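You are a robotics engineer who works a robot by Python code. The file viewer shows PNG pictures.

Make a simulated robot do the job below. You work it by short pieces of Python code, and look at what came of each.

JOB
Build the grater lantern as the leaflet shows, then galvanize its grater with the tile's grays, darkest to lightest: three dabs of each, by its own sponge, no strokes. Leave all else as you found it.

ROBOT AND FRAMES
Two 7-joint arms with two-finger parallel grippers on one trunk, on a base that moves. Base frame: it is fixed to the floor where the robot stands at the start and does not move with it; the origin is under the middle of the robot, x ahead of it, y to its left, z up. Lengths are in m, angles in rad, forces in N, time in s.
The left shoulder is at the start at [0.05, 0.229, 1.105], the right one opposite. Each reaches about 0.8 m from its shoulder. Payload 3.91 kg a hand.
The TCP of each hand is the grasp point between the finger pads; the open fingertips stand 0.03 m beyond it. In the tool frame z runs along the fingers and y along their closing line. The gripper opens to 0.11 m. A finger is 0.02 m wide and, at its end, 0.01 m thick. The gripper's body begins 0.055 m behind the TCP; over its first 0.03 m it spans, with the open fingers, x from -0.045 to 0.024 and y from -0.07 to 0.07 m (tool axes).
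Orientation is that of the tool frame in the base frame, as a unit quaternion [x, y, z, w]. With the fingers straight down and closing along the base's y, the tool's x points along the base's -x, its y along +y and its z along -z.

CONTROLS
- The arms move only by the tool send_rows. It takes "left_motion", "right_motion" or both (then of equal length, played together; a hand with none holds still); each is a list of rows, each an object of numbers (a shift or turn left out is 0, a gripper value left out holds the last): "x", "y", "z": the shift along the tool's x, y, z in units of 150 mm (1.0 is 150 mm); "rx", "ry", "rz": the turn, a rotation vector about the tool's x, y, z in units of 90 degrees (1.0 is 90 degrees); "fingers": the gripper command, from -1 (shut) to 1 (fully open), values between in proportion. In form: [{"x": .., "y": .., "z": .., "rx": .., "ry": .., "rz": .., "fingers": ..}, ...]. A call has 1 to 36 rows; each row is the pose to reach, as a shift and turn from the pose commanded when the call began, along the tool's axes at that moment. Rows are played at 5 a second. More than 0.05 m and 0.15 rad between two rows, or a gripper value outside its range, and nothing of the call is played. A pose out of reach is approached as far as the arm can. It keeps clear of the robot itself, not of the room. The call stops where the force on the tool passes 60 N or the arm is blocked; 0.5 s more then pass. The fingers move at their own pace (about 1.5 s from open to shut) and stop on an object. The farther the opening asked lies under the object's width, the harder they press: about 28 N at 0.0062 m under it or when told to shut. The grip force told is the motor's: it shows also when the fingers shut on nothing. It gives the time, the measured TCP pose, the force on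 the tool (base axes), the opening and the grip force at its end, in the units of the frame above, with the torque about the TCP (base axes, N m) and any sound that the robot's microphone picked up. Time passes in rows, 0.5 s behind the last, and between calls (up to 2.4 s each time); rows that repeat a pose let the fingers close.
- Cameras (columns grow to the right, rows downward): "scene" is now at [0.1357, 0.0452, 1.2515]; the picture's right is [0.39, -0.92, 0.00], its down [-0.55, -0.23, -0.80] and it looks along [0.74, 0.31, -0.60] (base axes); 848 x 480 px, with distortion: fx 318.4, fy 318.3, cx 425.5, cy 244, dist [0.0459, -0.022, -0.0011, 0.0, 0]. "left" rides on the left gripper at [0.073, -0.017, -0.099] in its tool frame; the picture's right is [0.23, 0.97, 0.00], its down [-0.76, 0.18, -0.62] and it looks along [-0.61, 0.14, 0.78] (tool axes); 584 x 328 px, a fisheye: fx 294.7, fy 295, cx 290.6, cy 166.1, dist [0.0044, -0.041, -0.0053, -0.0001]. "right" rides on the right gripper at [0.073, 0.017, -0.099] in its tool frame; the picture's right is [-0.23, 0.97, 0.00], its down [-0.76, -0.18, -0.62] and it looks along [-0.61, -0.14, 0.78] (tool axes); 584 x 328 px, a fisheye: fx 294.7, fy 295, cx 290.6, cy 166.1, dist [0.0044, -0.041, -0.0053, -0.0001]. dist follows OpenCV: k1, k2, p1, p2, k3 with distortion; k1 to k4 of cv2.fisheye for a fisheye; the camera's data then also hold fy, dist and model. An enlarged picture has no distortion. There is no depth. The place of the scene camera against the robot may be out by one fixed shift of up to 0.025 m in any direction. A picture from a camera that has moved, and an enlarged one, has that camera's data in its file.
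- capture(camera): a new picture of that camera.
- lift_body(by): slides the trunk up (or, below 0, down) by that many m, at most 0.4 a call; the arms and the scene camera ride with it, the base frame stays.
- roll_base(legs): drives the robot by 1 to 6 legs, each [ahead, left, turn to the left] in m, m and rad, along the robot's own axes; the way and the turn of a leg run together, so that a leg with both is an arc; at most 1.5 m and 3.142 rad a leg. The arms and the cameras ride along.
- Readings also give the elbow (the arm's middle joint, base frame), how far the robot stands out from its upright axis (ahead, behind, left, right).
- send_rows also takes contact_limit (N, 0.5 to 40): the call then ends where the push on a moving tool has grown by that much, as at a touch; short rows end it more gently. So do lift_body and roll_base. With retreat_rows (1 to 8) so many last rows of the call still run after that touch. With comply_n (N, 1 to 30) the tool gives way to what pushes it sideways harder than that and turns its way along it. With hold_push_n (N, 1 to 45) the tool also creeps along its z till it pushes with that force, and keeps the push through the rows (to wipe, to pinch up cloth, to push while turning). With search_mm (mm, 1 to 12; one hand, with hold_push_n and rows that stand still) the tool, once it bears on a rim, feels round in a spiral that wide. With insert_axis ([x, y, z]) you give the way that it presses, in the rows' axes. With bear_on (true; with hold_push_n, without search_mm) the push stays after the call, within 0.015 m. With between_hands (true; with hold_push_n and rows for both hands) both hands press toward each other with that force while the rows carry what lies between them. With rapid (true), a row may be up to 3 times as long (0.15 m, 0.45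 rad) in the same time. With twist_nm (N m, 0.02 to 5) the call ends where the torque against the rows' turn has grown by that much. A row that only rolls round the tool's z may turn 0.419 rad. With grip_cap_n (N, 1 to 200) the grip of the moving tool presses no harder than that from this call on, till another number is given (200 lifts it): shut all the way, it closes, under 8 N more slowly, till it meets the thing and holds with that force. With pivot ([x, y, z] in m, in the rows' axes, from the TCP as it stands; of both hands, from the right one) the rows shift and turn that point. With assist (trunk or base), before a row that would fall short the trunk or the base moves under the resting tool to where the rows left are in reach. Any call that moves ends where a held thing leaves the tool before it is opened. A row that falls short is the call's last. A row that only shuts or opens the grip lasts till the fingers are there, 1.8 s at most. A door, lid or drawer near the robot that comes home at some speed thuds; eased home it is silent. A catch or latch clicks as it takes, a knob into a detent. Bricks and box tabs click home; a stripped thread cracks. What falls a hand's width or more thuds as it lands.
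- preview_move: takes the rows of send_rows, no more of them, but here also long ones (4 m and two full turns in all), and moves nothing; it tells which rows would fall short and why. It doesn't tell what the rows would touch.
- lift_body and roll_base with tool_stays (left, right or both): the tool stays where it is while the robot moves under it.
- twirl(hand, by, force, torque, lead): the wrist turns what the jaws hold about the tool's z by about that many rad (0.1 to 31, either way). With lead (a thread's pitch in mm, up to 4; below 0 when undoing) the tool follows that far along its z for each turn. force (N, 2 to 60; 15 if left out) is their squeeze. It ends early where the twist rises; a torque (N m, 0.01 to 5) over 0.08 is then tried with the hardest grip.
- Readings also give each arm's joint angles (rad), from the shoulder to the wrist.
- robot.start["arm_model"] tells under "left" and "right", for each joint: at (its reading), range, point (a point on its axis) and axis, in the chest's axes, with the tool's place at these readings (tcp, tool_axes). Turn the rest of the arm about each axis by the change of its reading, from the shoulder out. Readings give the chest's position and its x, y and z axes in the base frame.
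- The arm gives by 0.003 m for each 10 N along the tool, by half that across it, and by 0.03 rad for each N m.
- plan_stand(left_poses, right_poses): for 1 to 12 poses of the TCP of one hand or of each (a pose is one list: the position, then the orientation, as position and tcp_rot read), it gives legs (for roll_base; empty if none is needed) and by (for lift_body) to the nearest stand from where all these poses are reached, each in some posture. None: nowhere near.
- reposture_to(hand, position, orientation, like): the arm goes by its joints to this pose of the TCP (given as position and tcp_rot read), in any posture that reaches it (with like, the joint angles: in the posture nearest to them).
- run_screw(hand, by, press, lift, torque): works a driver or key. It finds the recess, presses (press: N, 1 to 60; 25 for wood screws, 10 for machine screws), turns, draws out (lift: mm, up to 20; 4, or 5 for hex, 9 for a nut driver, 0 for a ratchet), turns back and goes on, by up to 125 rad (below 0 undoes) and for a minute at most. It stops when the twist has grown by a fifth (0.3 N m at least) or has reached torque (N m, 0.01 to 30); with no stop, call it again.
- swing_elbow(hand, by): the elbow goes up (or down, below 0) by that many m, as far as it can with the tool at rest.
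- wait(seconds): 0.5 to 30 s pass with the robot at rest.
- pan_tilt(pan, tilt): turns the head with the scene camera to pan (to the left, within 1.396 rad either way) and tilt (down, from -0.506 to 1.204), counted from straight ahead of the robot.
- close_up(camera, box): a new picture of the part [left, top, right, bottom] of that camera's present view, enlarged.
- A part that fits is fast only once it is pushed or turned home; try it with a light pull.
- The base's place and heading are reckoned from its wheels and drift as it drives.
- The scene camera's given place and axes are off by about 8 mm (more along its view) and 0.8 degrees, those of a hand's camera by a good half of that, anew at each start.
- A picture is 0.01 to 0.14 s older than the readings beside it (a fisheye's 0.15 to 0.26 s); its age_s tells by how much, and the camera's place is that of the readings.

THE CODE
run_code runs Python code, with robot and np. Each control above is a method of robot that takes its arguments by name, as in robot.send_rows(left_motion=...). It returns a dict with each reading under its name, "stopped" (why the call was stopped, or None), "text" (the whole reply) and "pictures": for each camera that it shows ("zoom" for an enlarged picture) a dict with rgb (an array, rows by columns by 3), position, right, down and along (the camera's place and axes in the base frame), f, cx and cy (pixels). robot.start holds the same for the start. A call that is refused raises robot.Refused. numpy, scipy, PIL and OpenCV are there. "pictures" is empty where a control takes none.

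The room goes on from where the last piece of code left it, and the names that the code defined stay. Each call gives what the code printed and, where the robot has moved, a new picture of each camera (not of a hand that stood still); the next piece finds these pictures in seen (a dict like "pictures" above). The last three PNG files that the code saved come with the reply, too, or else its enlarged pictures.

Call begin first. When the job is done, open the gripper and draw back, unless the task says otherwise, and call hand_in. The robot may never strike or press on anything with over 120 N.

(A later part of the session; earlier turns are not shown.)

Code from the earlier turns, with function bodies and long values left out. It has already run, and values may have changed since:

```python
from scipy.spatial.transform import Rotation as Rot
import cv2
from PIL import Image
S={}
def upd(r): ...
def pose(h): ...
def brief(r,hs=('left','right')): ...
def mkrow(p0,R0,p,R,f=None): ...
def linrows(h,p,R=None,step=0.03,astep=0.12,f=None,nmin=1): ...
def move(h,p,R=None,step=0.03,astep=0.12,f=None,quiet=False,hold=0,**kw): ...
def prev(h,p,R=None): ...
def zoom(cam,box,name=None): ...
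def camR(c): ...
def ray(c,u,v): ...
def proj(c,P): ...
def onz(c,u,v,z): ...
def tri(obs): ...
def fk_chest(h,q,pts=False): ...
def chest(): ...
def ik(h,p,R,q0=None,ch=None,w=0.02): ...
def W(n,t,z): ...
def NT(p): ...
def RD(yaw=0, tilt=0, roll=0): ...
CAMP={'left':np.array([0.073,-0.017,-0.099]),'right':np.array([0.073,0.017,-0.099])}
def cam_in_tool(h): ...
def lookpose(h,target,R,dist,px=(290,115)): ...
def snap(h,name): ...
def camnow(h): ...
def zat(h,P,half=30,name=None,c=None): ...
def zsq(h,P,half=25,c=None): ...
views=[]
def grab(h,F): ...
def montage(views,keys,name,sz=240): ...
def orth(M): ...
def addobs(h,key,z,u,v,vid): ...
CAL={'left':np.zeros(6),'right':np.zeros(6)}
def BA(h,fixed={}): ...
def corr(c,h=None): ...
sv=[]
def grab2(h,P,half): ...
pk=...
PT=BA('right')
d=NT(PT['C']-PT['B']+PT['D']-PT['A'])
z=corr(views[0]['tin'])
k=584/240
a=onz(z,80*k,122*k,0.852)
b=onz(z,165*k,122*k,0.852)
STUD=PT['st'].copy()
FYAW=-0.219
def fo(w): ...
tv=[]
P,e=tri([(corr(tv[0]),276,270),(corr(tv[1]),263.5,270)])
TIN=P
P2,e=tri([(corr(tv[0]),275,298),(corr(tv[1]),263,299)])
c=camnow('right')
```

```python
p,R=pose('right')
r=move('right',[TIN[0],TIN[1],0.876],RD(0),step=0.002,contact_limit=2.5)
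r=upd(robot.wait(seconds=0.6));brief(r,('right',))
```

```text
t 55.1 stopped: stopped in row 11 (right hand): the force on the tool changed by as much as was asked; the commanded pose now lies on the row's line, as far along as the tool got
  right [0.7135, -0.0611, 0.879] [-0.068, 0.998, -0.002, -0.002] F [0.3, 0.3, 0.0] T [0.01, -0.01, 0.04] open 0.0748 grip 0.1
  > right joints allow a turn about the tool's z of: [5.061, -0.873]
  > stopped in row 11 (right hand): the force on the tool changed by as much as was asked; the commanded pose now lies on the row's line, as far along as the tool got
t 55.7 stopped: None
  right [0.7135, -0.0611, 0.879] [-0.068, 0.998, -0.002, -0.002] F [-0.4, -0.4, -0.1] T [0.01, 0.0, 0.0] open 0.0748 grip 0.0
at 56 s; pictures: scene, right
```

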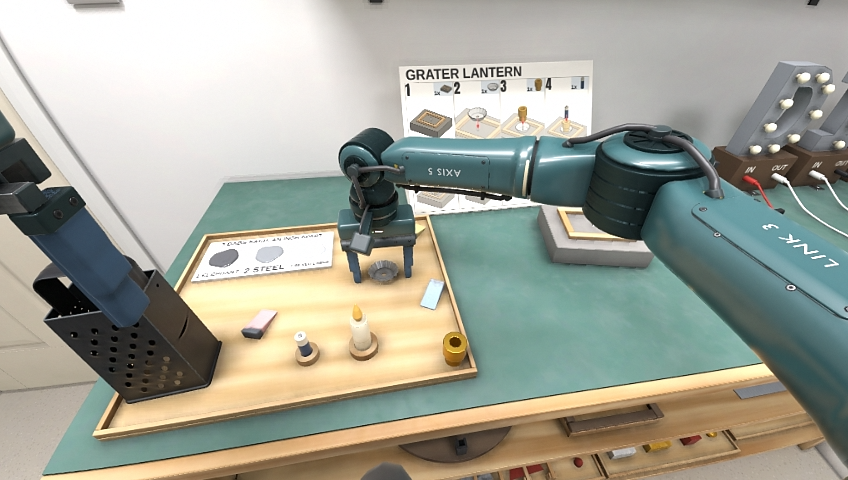

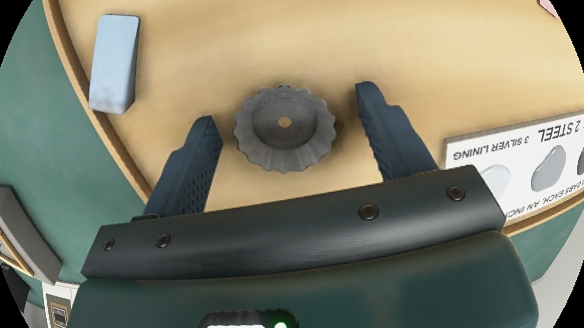

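```python
NOMR={'right':orth(np.array([[-0.2271,-0.7625,-0.6059],[0.9739,-0.1774,-0.1418],[0.0006,-0.6222,0.7828]])),'left':orth(np.array([[0.2271,-0.7625,-0.6059],[0.9739,0.1774,0.1418],[0.0,-0.6222,0.7828]]))}
def intool(c,h=None):
    # camera (or zoom) model in the tool frame, calibrated, free of pose noise
    h=h or c['h']; m=c.get('main',c); Rm=orth(camR(m)); cal=CAL[h]
    Rt=NOMR[h]@Rot.from_rotvec(cal[3:]).as_matrix()@Rm.T
    o=dict(c); o['position']=CAMP[h]+NOMR[h]@cal[:3]
    for k in('right','down','along'): o[k]=Rt@np.array(c[k])
    return o
def zbox(h,box,name=None):
    c=camnow(h); z=dict(zoom(h,box,name)); z['main']={k:v for k,v in c.items() if k!='rgb'}; z['h']=h; return z
def mark(c,pts,name=None,scale=1):
    im=c['rgb'].copy()
    if scale!=1: im=cv2.resize(im,None,fx=scale,fy=scale,interpolation=cv2.INTER_CUBIC)
    for u,v in proj(c,pts):
        cv2.drawMarker(im,(int(round((u+.5)*scale-.5)),int(round((v+.5)*scale-.5))),(255,0,0),cv2.MARKER_CROSS,9,1)
    if name: Image.fromarray(im).save(name)
    return im
def grip(h,f,n=1,**kw):
    r=upd(robot.send_rows(**{h+'_motion':[dict(fingers=float(f))]*n},**kw)); brief(r,(h,)); return r
def rel(h,d,n=1,f=None,hold=0,quiet=False,**kw):
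    p,R=pose(h); d=np.array(d,float)
    rows=[mkrow(p,R,p+d*i/n,R,f) for i in range(1,n+1)]; rows+=[rows[-1]]*hold
    r=upd(robot.send_rows(**{h+'_motion':rows},**kw))
    if not quiet: brief(r,(h,))
    return r
r=rel('right',[0,0,0.0015])
r=grip('right',-1,3,grip_cap_n=10)
z=zbox('right',[215,50,365,200]); zt=intool(z); w=S['right_opening']/2
mark(zt,[[sx*0.01,sy*w,0.03] for sx in(-1,1) for sy in(-1,1)]+[[0,0,0.029]],'a.png',1.5)
```

```text
t 56.1 stopped: None
  right [0.7149, -0.0621, 0.8794] [-0.068, 0.998, -0.002, -0.002] F [0.1, 0.2, 0.1] T [0.0, -0.03, -0.03] open 0.0748 grip 0.0
  > right joints allow a turn about the tool's z of: [5.061, -0.873]
t 58.9 stopped: None
  right [0.7149, -0.0621, 0.8795] [-0.068, 0.998, -0.002, -0.002] F [-0.4, -0.4, 0.5] T [0.02, 0.0, -0.03] open 0.0496 grip 8.5
  > right joints allow a turn about the tool's z of: [5.061, -0.873]
at 59 s; pictures: scene, right, a.png
```

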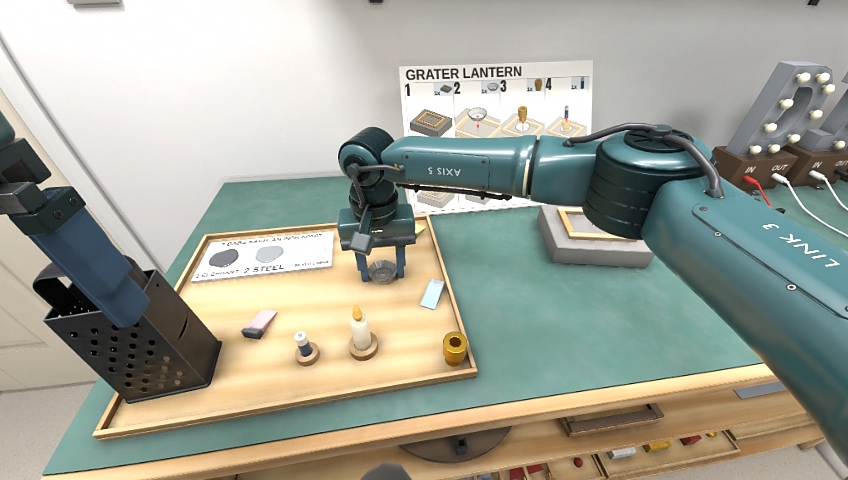

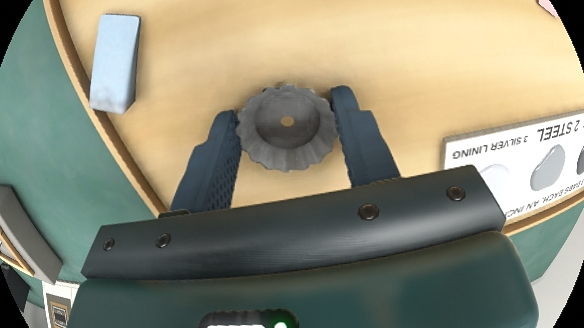

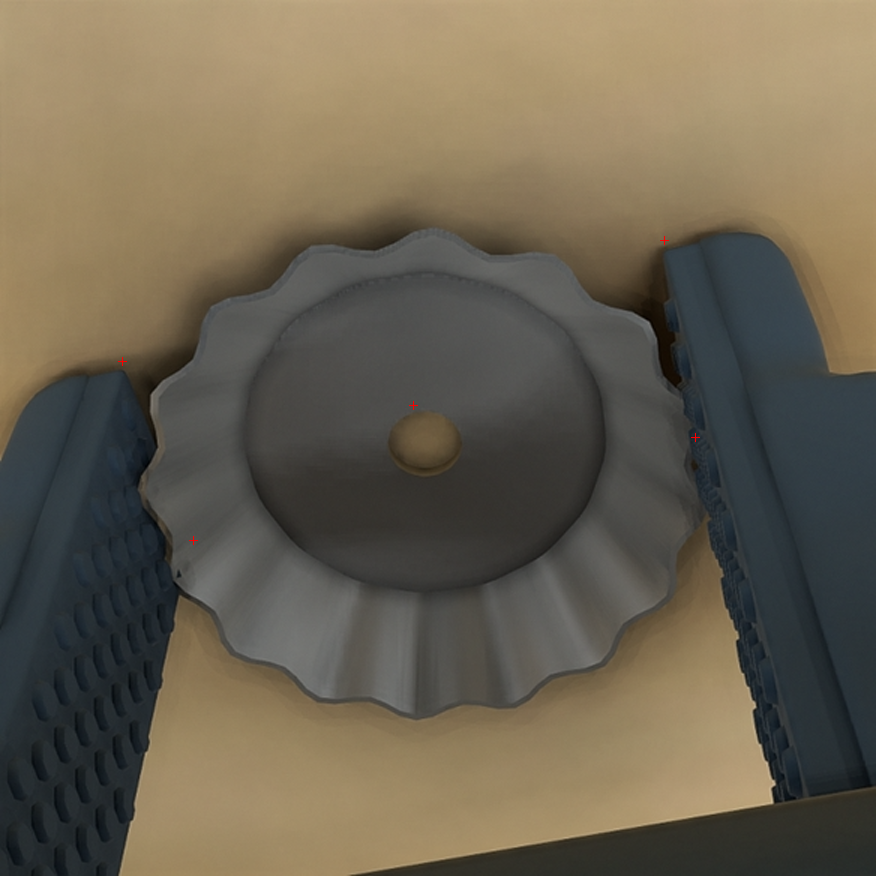

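```python
print('hole in tool',onz(zt,425/1.5,443/1.5,0.0275))
r=rel('right',[0,0,0.03],3)
r=move('right',W(0.70,-0.17,0.975),RD(0),quiet=True)
r=move('right',[STUD[0],STUD[1],0.975],RD(FYAW),quiet=True)
r=move('right',[STUD[0],STUD[1],0.945],RD(FYAW),step=0.015,hold=2)
z=zbox('right',[215,50,365,200]); zt=intool(z); zc=corr(z)
im=mark(zc,[STUD,PT['sb']],'a.png',1.5)
```

```text
hole in tool [-0.0033  0.0003  0.0275]
t 59.9 stopped: None
  right [0.714, -0.0631, 0.9099] [-0.068, 0.998, -0.003, -0.002] F [-0.4, 0.2, -0.7] T [-0.01, -0.01, -0.01] open 0.0496 grip 7.5
  > right joints allow a turn about the tool's z of: [5.061, -0.873]
t 64.9 stopped: None
  right [0.8161, -0.4585, 0.9447] [0.045, 0.999, 0.0, 0.003] F [-0.6, -0.7, 0.4] T [-0.02, 0.03, -0.02] open 0.0496 grip 8.5
  > right joints allow a turn about the tool's z of: [5.585, -0.175]
at 65 s; pictures: scene, right, a.png
```

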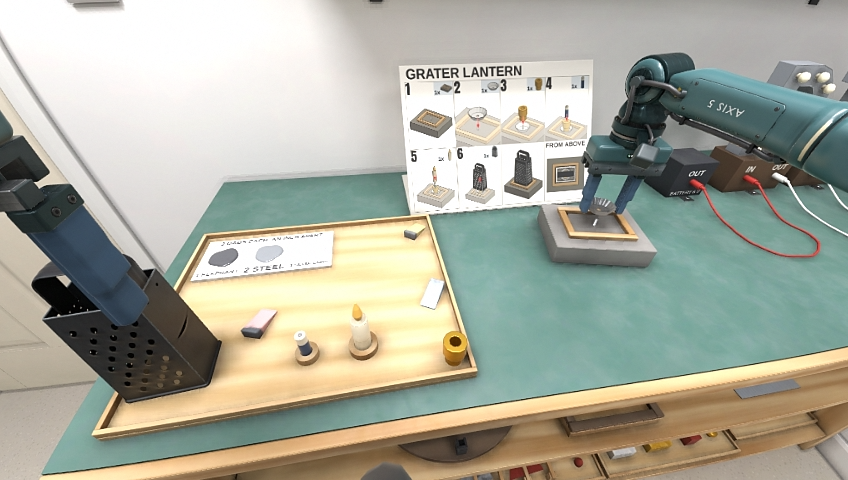

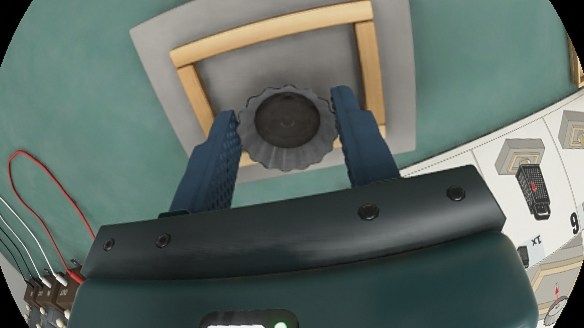

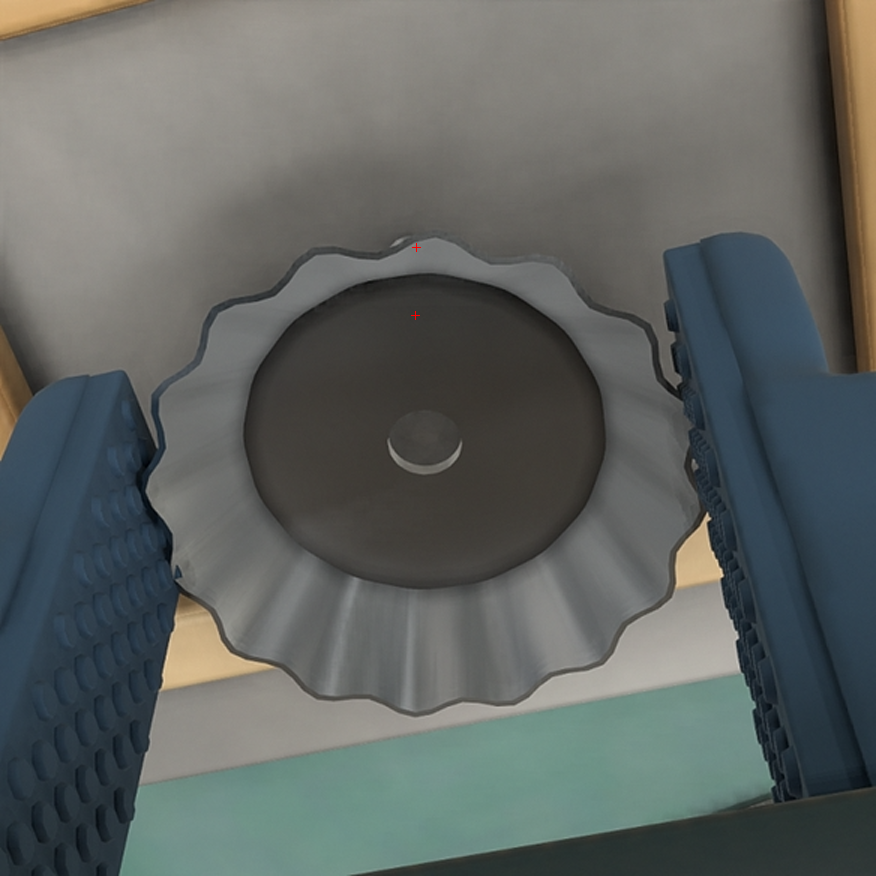

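```python
hole=np.array([-0.0033,0.0003,0.0])
R=RD(FYAW); p=STUD-R.apply(hole); p[2]=0.929
r=move('right',p,R,step=0.005,hold=2)
z=zbox('right',[255,90,320,155]); zt=intool(z); zc=corr(z)
im=mark(zc,[STUD],'a.png',1.5); print(proj(zc,STUD)*1.5,p)
```

```text
t 66.2 stopped: None
  right [0.8108, -0.4591, 0.929] [0.039, 0.999, -0.001, -0.002] F [0.6, 0.7, -0.7] T [-0.01, 0.0, 0.0] open 0.0496 grip 8.5
  > right joints allow a turn about the tool's z of: [5.585, -0.175]
[[445.2622 433.369 ]] [ 0.8112 -0.4586  0.929 ]
at 66 s; pictures: scene, right, a.png
```

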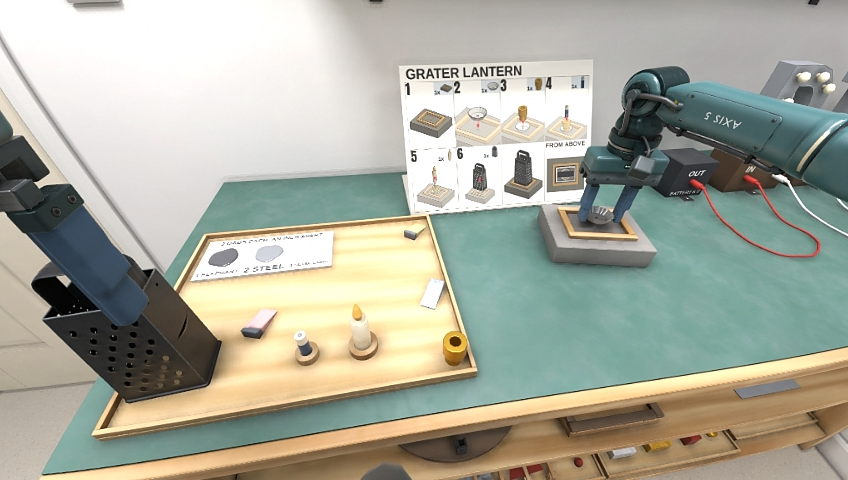

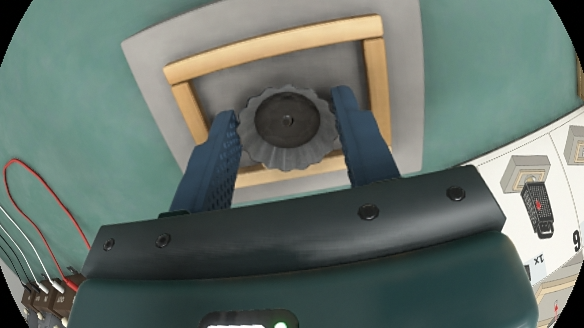

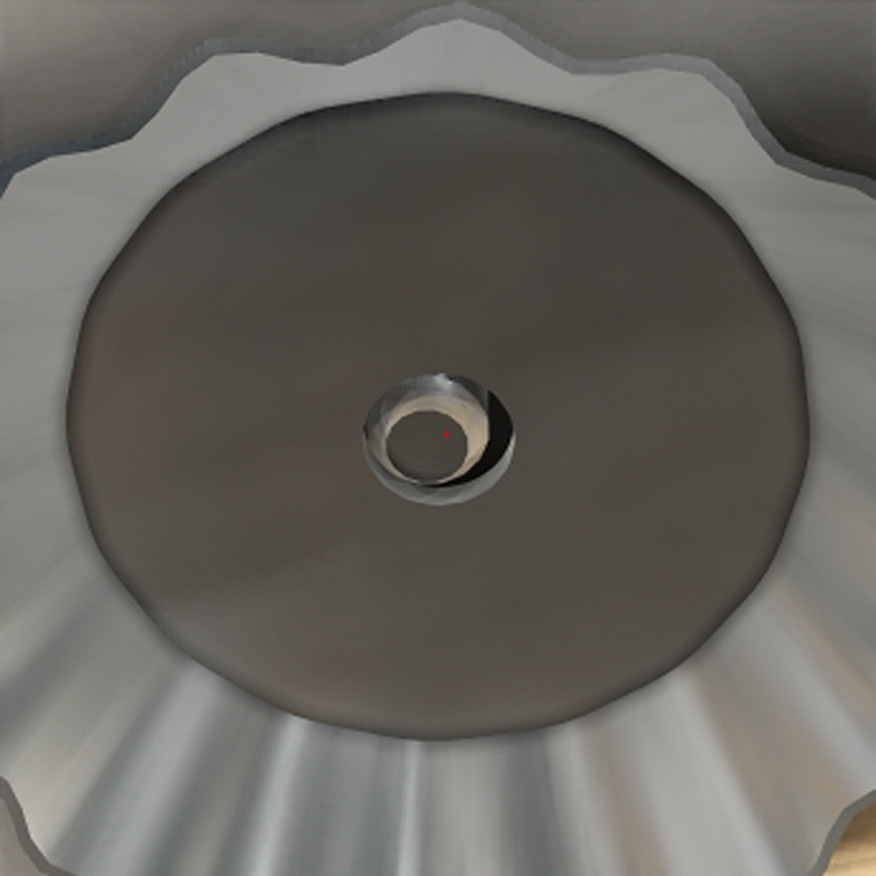

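```python
def trel(h,d,n=1,rv=(0,0,0),f=None,hold=0,quiet=False,**kw):
    d=np.array(d,float)/0.15; rv=np.array(rv,float)/(np.pi/2); rows=[]
    for i in range(1,n+1):
        s=i/n; row=dict(x=d[0]*s,y=d[1]*s,z=d[2]*s,rx=rv[0]*s,ry=rv[1]*s,rz=rv[2]*s); row={k:float(v) for k,v in row.items()}
        if f is not None: row['fingers']=float(f)
        rows.append(row)
    rows+=[rows[-1]]*hold
    r=upd(robot.send_rows(**{h+'_motion':rows},**kw))
    if not quiet: brief(r,(h,))
    return r
def brief(r,hs=('left','right')):
    print('t',r.get('time'),'stopped:',r.get('stopped'))
    for h in hs:
        print(' ',h,'NT',NT(r.get(h+'_position')),r.get(h+'_tcp_rot'),'F',r.get(h+'_wrist_force'),'T',r.get(h+'_torque'),'open',r.get(h+'_opening'),'grip',r.get(h+'_grasp_force'))
    for l in r['text'].split('\n'):
        if not any(l.startswith(p) for p in ('time','left_','right_','trunk','robot x','stands','chest','head','at ','stopped in','right joints allow','left joints allow')): print('  >',l)
r=trel('right',[-0.001,-0.0005,0])
r=trel('right',[0,0,0.005],5,contact_limit=3,hold=2)
z=zbox('right',[255,90,320,155]); zt=intool(z); zc=corr(z)
im=mark(zc,[STUD],'a.png',1.5)
```

```text
t 66.6 stopped: None
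  right NT [ 0.7435 -0.5656  0.9296] [0.039, 0.999, 0.0, -0.002] F [-0.1, -0.8, -1.3] T [0.0, 0.01, 0.01] open 0.0496 grip 8.1
t 68.2 stopped: None
  right NT [ 0.7424 -0.5656  0.9241] [0.039, 0.999, 0.0, -0.002] F [0.5, -1.1, 0.1] T [-0.01, 0.01, -0.02] open 0.0496 grip 8.3
at 68 s; pictures: scene, right, a.png
```

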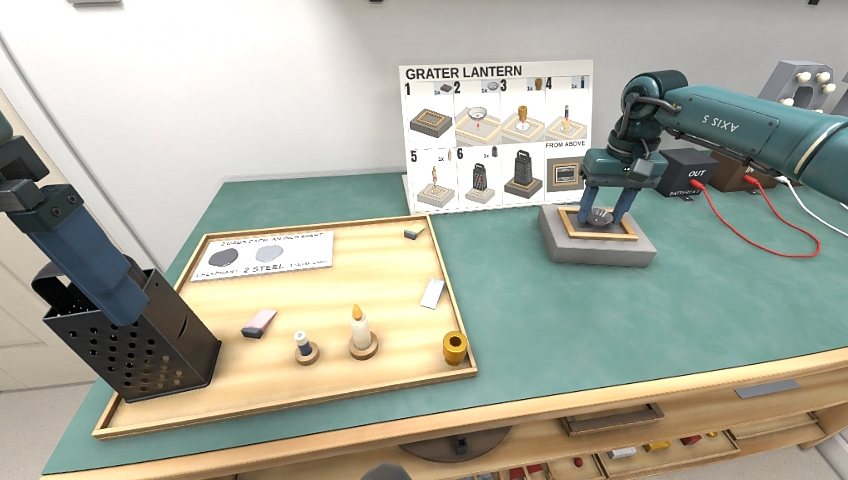

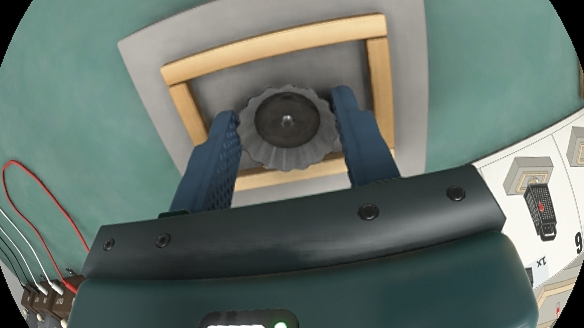

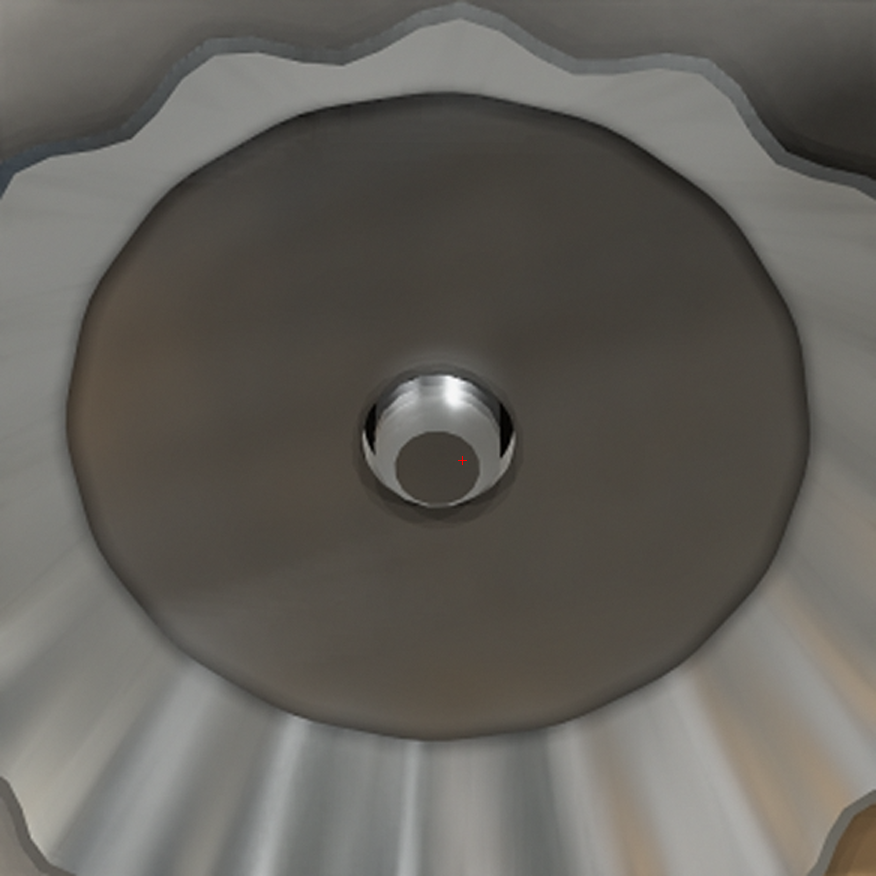

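```python
r=trel('right',[0,0,0.018],12,contact_limit=3,hold=2)
z=zbox('right',[215,50,365,200],'a.png')
```

```text
t 70.7 stopped: stopped in row 10 (right hand): the force on the tool changed by as much as was asked; the commanded pose now lies on the row's line, as far along as the tool got
  right NT [ 0.7433 -0.564   0.9123] [0.039, 0.999, 0.0, -0.002] F [0.0, 0.4, 0.6] T [-0.01, -0.01, -0.04] open 0.0496 grip 7.9
at 71 s; pictures: scene, right, a.png
```

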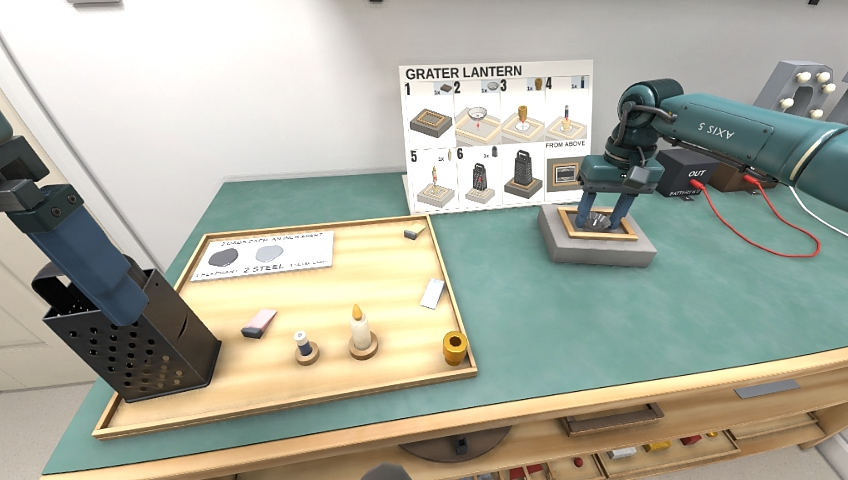

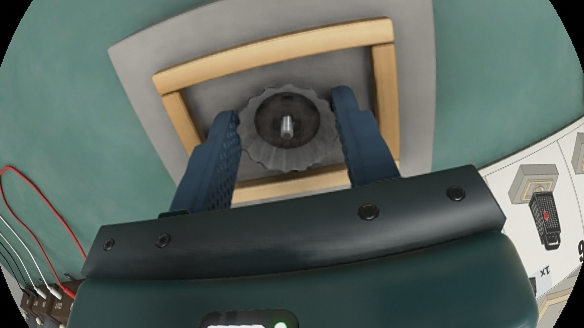

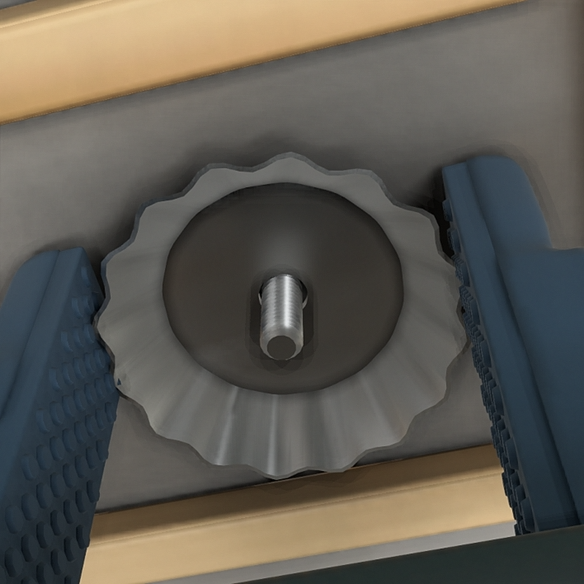

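```python
r=trel('right',[0,0,0.004],8,contact_limit=4,hold=2)
z=zbox('right',[215,50,365,200],'a.png')
```

```text
t 72.5 stopped: stopped in row 7 (right hand): the force on the tool changed by as much as was asked; the commanded pose now lies on the row's line, as far along as the tool got
  right NT [ 0.7432 -0.564   0.9123] [0.039, 0.999, -0.001, -0.002] F [0.3, -1.1, 0.4] T [-0.01, 0.02, 0.04] open 0.0496 grip 7.9
at 73 s; pictures: scene, a.png
```

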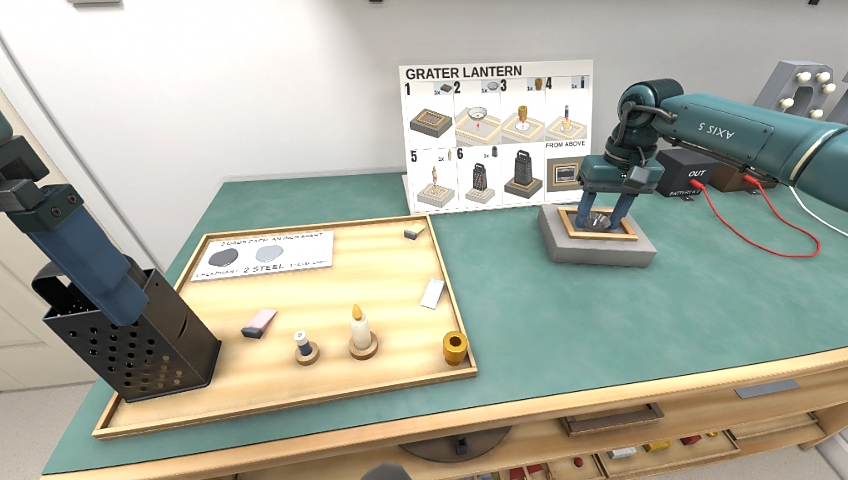

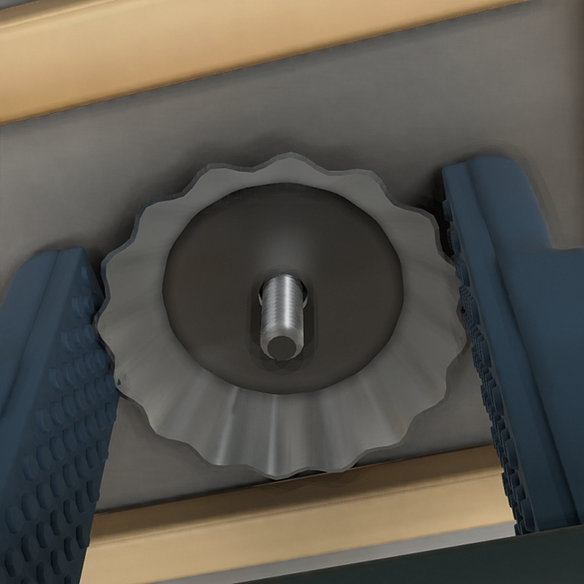

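```python
r=grip('right',fo(0.06),2)
r=trel('right',[0,0,-0.07],4)
z=zbox('right',[215,10,365,160],'b.png')
r=move('right',W(0.6,-0.35,1.01),RD(0),f=fo(0.08),quiet=True)
bv=[]
B0=PT['brass']
for yaw,dist in((1.0,0.21),(-0.5,0.22)):
    p=lookpose('right',B0,RD(yaw),dist,(290,125)); print(NT(p),ik('right',p,RD(yaw))[:3])
    r=move('right',p,RD(yaw),hold=2)
    bv.append(zsq('right',B0-[0,0,0.012],45))
Image.fromarray(np.hstack([z['rgb'] for z in bv])).save('a.png')
print([proj(corr(z),B0) for z in bv])
```

```text
t 73.3 stopped: None
  right NT [ 0.7432 -0.5639  0.9122] [0.039, 0.999, -0.001, -0.002] F [0.7, -0.1, -0.7] T [0.03, -0.03, -0.01] open 0.0593 grip 0.1
t 74.6 stopped: None
  right NT [ 0.7421 -0.5623  0.9825] [0.039, 0.999, 0.0, -0.002] F [0.6, -0.4, 0.1] T [0.03, -0.02, -0.02] open 0.0593 grip 0.1
[ 0.507  -0.2638  0.9702] (array([ 1.8723,  0.6415, -1.6855,  2.203 , -1.3363,  1.4843, -2.6028]), np.float64(8.45267309704427e-06), np.float64(4.948299975145195e-05))
t 79.1 stopped: None
  right NT [ 0.5063 -0.2635  0.9707] [-0.537, 0.844, 0.001, 0.001] F [-0.1, 0.5, -0.1] T [0.0, -0.04, 0.02] open 0.0803 grip 0.1
[ 0.5031 -0.217   0.9788] (array([ 1.9775,  0.4687, -1.7428,  2.1256, -1.251 ,  1.4   , -1.0425]), np.float64(5.234554193305429e-06), np.float64(2.2281433883706445e-05))
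t 82.2 stopped: None
  right NT [ 0.5029 -0.2168  0.9798] [0.178, 0.984, 0.001, -0.001] F [0.2, 0.0, 0.1] T [0.0, 0.01, 0.04] open 0.0803 grip 0.0
[array([[273.3006, 317.9156]]), array([[270.2913, 315.3388]])]
at 82 s; pictures: scene, right, b.png, a.png
```

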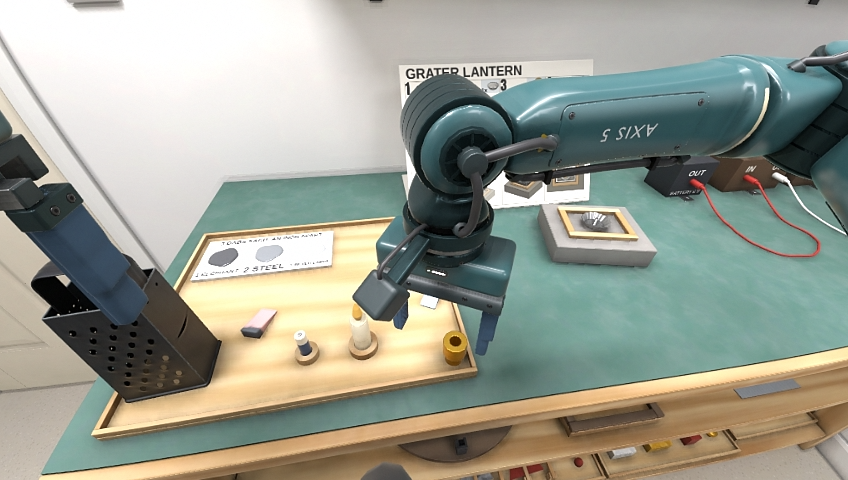

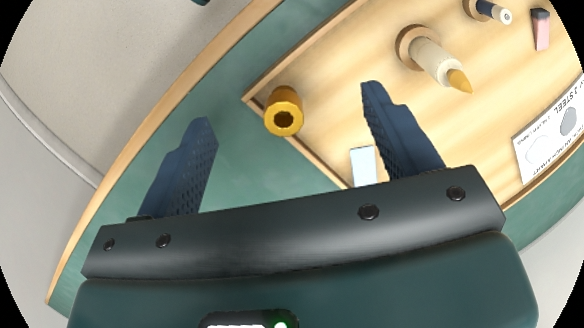

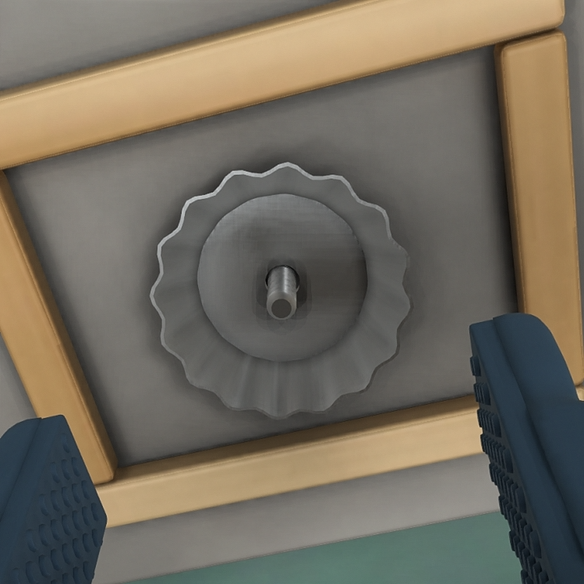

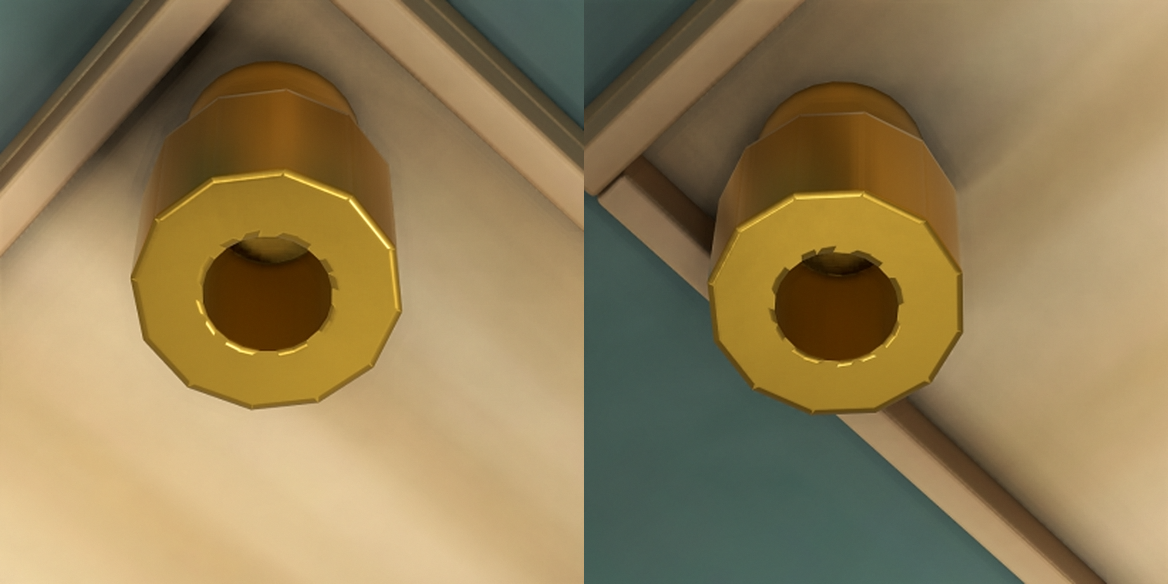

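```python
P,e=tri([(corr(bv[0]),267.5,293),(corr(bv[1]),253,306)]);print(NT(P),e); BR=P
vs=[(284,173),(349,197),(393,250),(401,312),(374,365),(320,401),(253,408),(189,386),(145,338),(132,279),(157,220),(214,178)]
Q=np.array([NT(onz(corr(bv[0]),u,v,P[2])) for u,v in vs]); cq=Q.mean(0); print(cq,np.linalg.norm(Q-cq,axis=1)*2)
ang=np.degrees(np.arctan2(Q[:,1]-cq[1],Q[:,0]-cq[0]))%30; print(ang)
zc=corr(bv[0]); print('hole',np.linalg.norm(onz(zc,203,293,P[2])-onz(zc,332,293,P[2])))
# shoulder and foot
for z_ in(0.849,0.855,0.86,0.865,0.87): print(z_,NT(onz(zc,289,89,z_))-cq,np.linalg.norm((NT(onz(zc,289,89,z_))-cq)[:2]),np.linalg.norm((NT(onz(zc,272,61,z_))-cq)[:2]))
```

```text
[ 0.5292 -0.2438  0.8857] [0.0002, 0.0002]
[ 0.5296 -0.2436  0.8857] [0.0306 0.0307 0.0308 0.0312 0.0312 0.0312 0.031  0.0311 0.031  0.0313
 0.031  0.0313]
[6.2266 6.9637 5.7481 5.5589 6.8344 6.6851 6.4158 5.8407 5.2637 6.1599
 6.0225 5.1702]
hole 0.014840393395603203
0.849 [-0.0081 -0.0047 -0.0367] 0.009396327594335417 0.012820978673869552
0.855 [-0.01   -0.0064 -0.0307] 0.011914125969194516 0.015288224493579127
0.86 [-0.0116 -0.0079 -0.0257] 0.01402566266952194 0.0173445709470207
0.865 [-0.0132 -0.0093 -0.0207] 0.016144269830126245 0.019401102595626957
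0.87 [-0.0148 -0.0107 -0.0157] 0.018267487585761147 0.02145776619164942
at 82 s; pictures: none, as the robot has not moved
```

```python
BR=(BR+W(*cq))/2
Rb=RD(np.radians(-9))
r=move('right',[BR[0],BR[1],0.94],Rb,f=fo(0.05),quiet=True)
r=move('right',[BR[0],BR[1],0.896],Rb,step=0.012,hold=2)
z=zbox('right',[215,60,365,210]); zt=intool(z)
zt_top=pose('right')[0][2]-BR[2]; print(zt_top)
im=mark(zt,[[0,0,zt_top]],'a.png',1.5); print(proj(zt,[0,0,zt_top])*1.5)
```

```text
t 84.9 stopped: None
  right NT [ 0.5291 -0.243   0.8937] [0.011, 1.0, 0.001, 0.0] F [-0.2, -0.3, 0.1] T [-0.02, 0.0, 0.0] open 0.0505 grip 0.0
0.00799485984258863
[[410.1468 470.9437]]
at 85 s; pictures: scene, right, a.png
```

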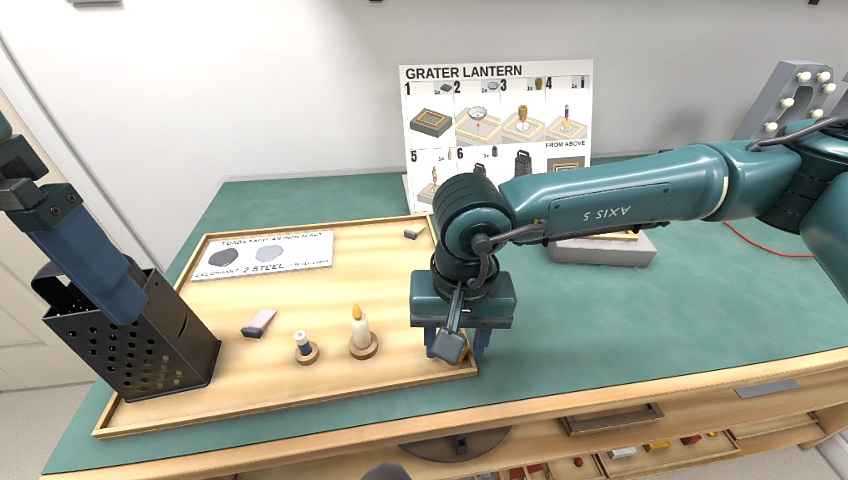

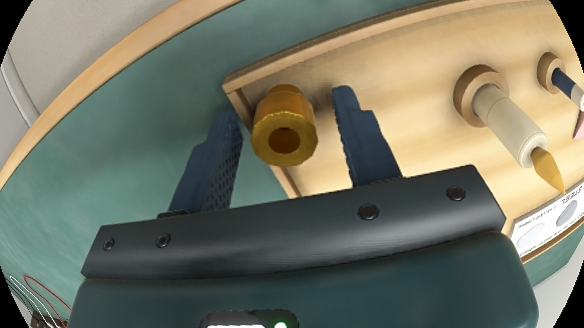

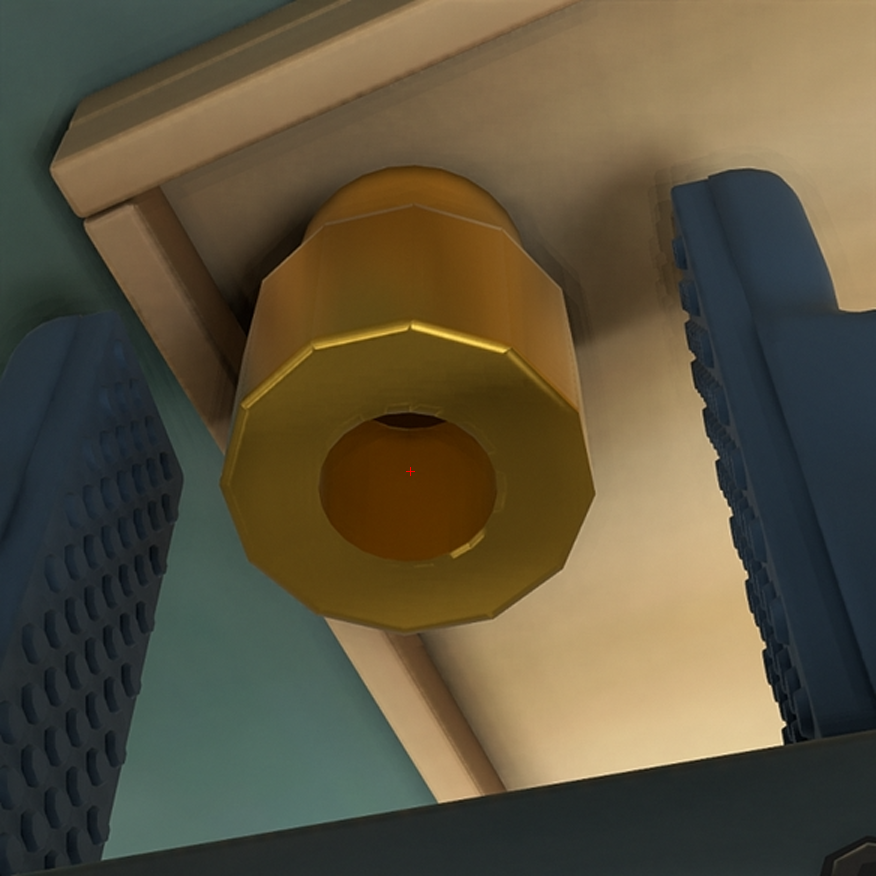

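```python
vs=np.array([(411,321),(509,348),(580,409),(595,492),(566,570),(495,618),(405,633),(316,612),(249,561),(221,483),(243,404),(313,344)])/1.5
for zz in(0.006,0.008,0.01,0.012):
    Q=np.array([onz(zt,u,v,zz) for u,v in vs]); c_=Q.mean(0); print(c_,np.linalg.norm(Q-c_,axis=1).mean()*2,(np.degrees(np.arctan2(Q[:,1]-c_[1],Q[:,0]-c_[0]))%30).mean())
w=S['right_opening']/2
print(onz(zt,113/1.5,311/1.5,0.03),onz(zt,673/1.5,187/1.5,0.03),onz(zt,184/1.5,480/1.5,0.03))
```

```text
[-0.0004 -0.0002  0.006 ] 0.03000089607303635 15.069649108555625
[-0.0017 -0.0005  0.008 ] 0.030560786824771365 15.069649108555637
[-0.003  -0.0009  0.01  ] 0.031120677576506373 15.069649108555632
[-0.0043 -0.0012  0.012 ] 0.03168056832824139 15.069649108555632
[ 0.009  -0.0257  0.03  ] [0.009  0.0253 0.03  ] [-0.0098 -0.0254  0.03  ]
at 85 s; pictures: none, as the robot has not moved
```

```python
r=trel('right',[-0.002,-0.0005,0],hold=1)
r=grip('right',-1,3,grip_cap_n=25)
pg=pose('right')[0]
r=trel('right',[0,0,-0.04],4,hold=1)
z=zbox('right',[215,60,365,210]); zt=intool(z)
im=mark(zt,[[0,0,0.0095]],'a.png',1.5); print(proj(zt,[0,0,0.0095])*1.5)
```

```text
t 85.4 stopped: None
  right NT [ 0.53   -0.2444  0.8959] [0.011, 1.0, 0.001, 0.0] F [0.7, -0.1, -0.3] T [-0.03, -0.01, 0.0] open 0.0505 grip 0.0
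t 86.8 stopped: None
  right NT [ 0.53   -0.2445  0.8958] [0.011, 1.0, 0.001, 0.0] F [0.6, 0.2, 0.1] T [-0.04, -0.01, 0.0] open 0.0298 grip 24.5
t 88.0 stopped: None
  right NT [ 0.5309 -0.2446  0.9347] [0.011, 1.0, 0.001, 0.0] F [-1.0, 0.1, 0.0] T [-0.01, 0.03, -0.01] open 0.0298 grip 24.7
[[410.2673 460.7239]]
at 88 s; pictures: scene, right, a.png
```

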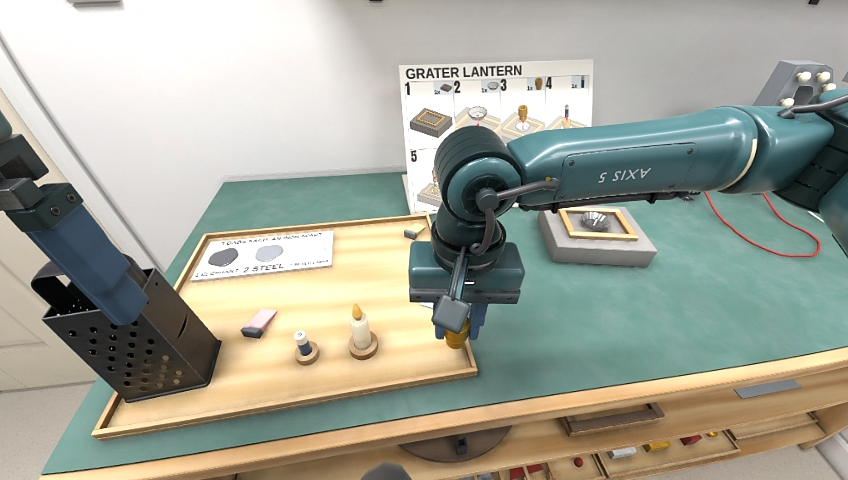

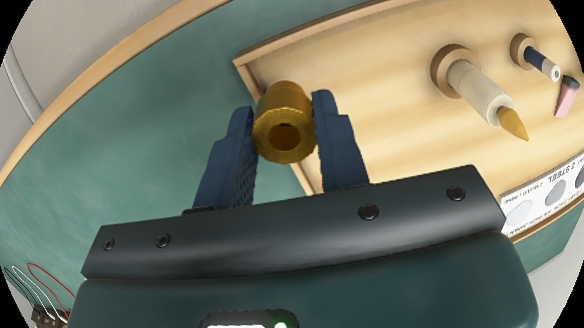

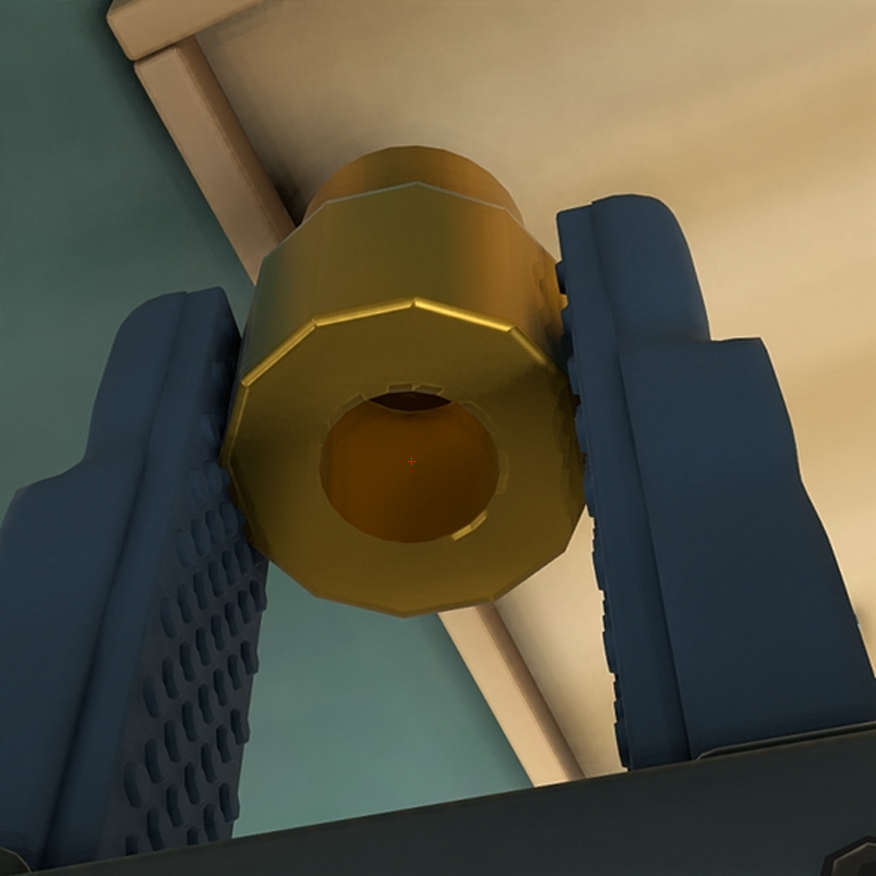

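```python
STUD=W(0.7458,-0.5648,0.899)
r=move('right',W(0.55,-0.27,0.985),quiet=True)
r=move('right',W(0.7454,-0.565,0.985),RD(FYAW),hold=2)
z=zbox('right',[235,20,335,120]); zt=intool(z)
p,R=pose('right'); d=p[2]-0.899
im=mark(zt,[[-0.0009,-0.0002,d]],'a.png',1.5); print(proj(zt,[-0.0009,-0.0002,d])*1.5,R.apply([0,0,1]))
```

```text
t 91.8 stopped: None
  right NT [ 0.7439 -0.5669  0.9854] [0.044, 0.999, -0.004, 0.001] F [0.4, 0.5, -0.4] T [0.04, -0.02, -0.01] open 0.0298 grip 24.3
[[453.191  519.3887]] [ 0.0016 -0.0081 -1.    ]
at 92 s; pictures: scene, right, a.png
```

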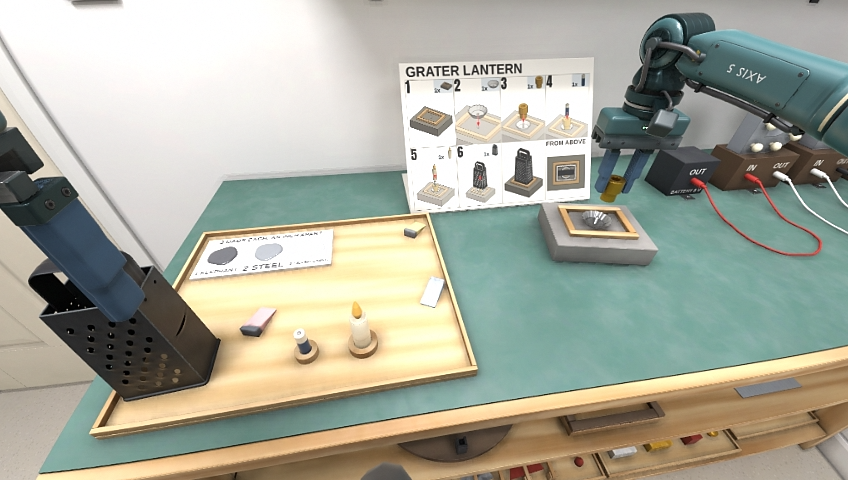

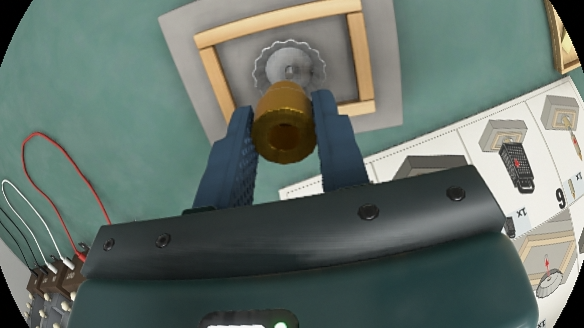

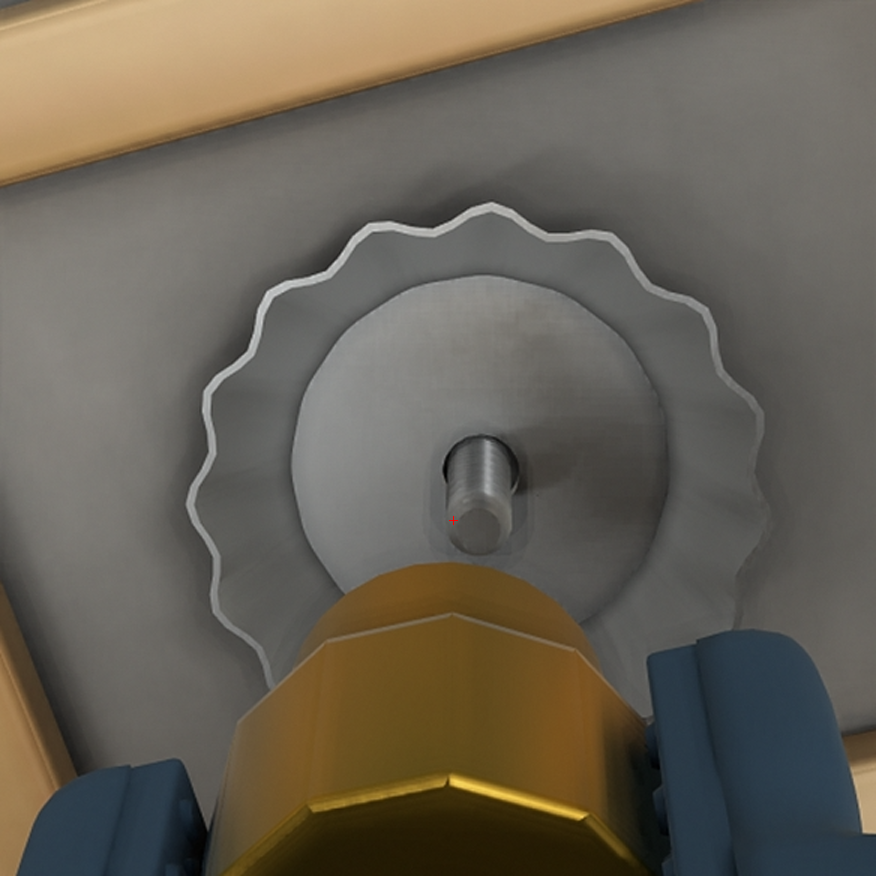

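```python
q=onz(zt,478/1.5,527/1.5,d); print(q, NT(p+R.apply(q)))
tg=p+R.apply(q)-RD(FYAW).apply([-0.0009,-0.0002,0]); tg[2]=0.983
r=move('right',tg,RD(FYAW),hold=2)
z=zbox('right',[235,20,335,120]); zt=intool(z)
p,R=pose('right'); d=p[2]-0.899
im=mark(zt,[[-0.0009,-0.0002,d]],'a.png',1.5); print(proj(zt,[-0.0009,-0.0002,d])*1.5,R.apply([0,0,1]))
```

```text
[-0.0021  0.0017  0.0864] [ 0.7463 -0.5664  0.899 ]
t 92.4 stopped: None
  right NT [ 0.7474 -0.5639  0.9838] [0.043, 0.999, 0.0, 0.001] F [-0.9, 0.0, 0.0] T [0.02, -0.03, -0.02] open 0.0298 grip 24.9
[[453.0139 526.3573]] [ 0.002  -0.0001 -1.    ]
at 92 s; pictures: scene, a.png
```

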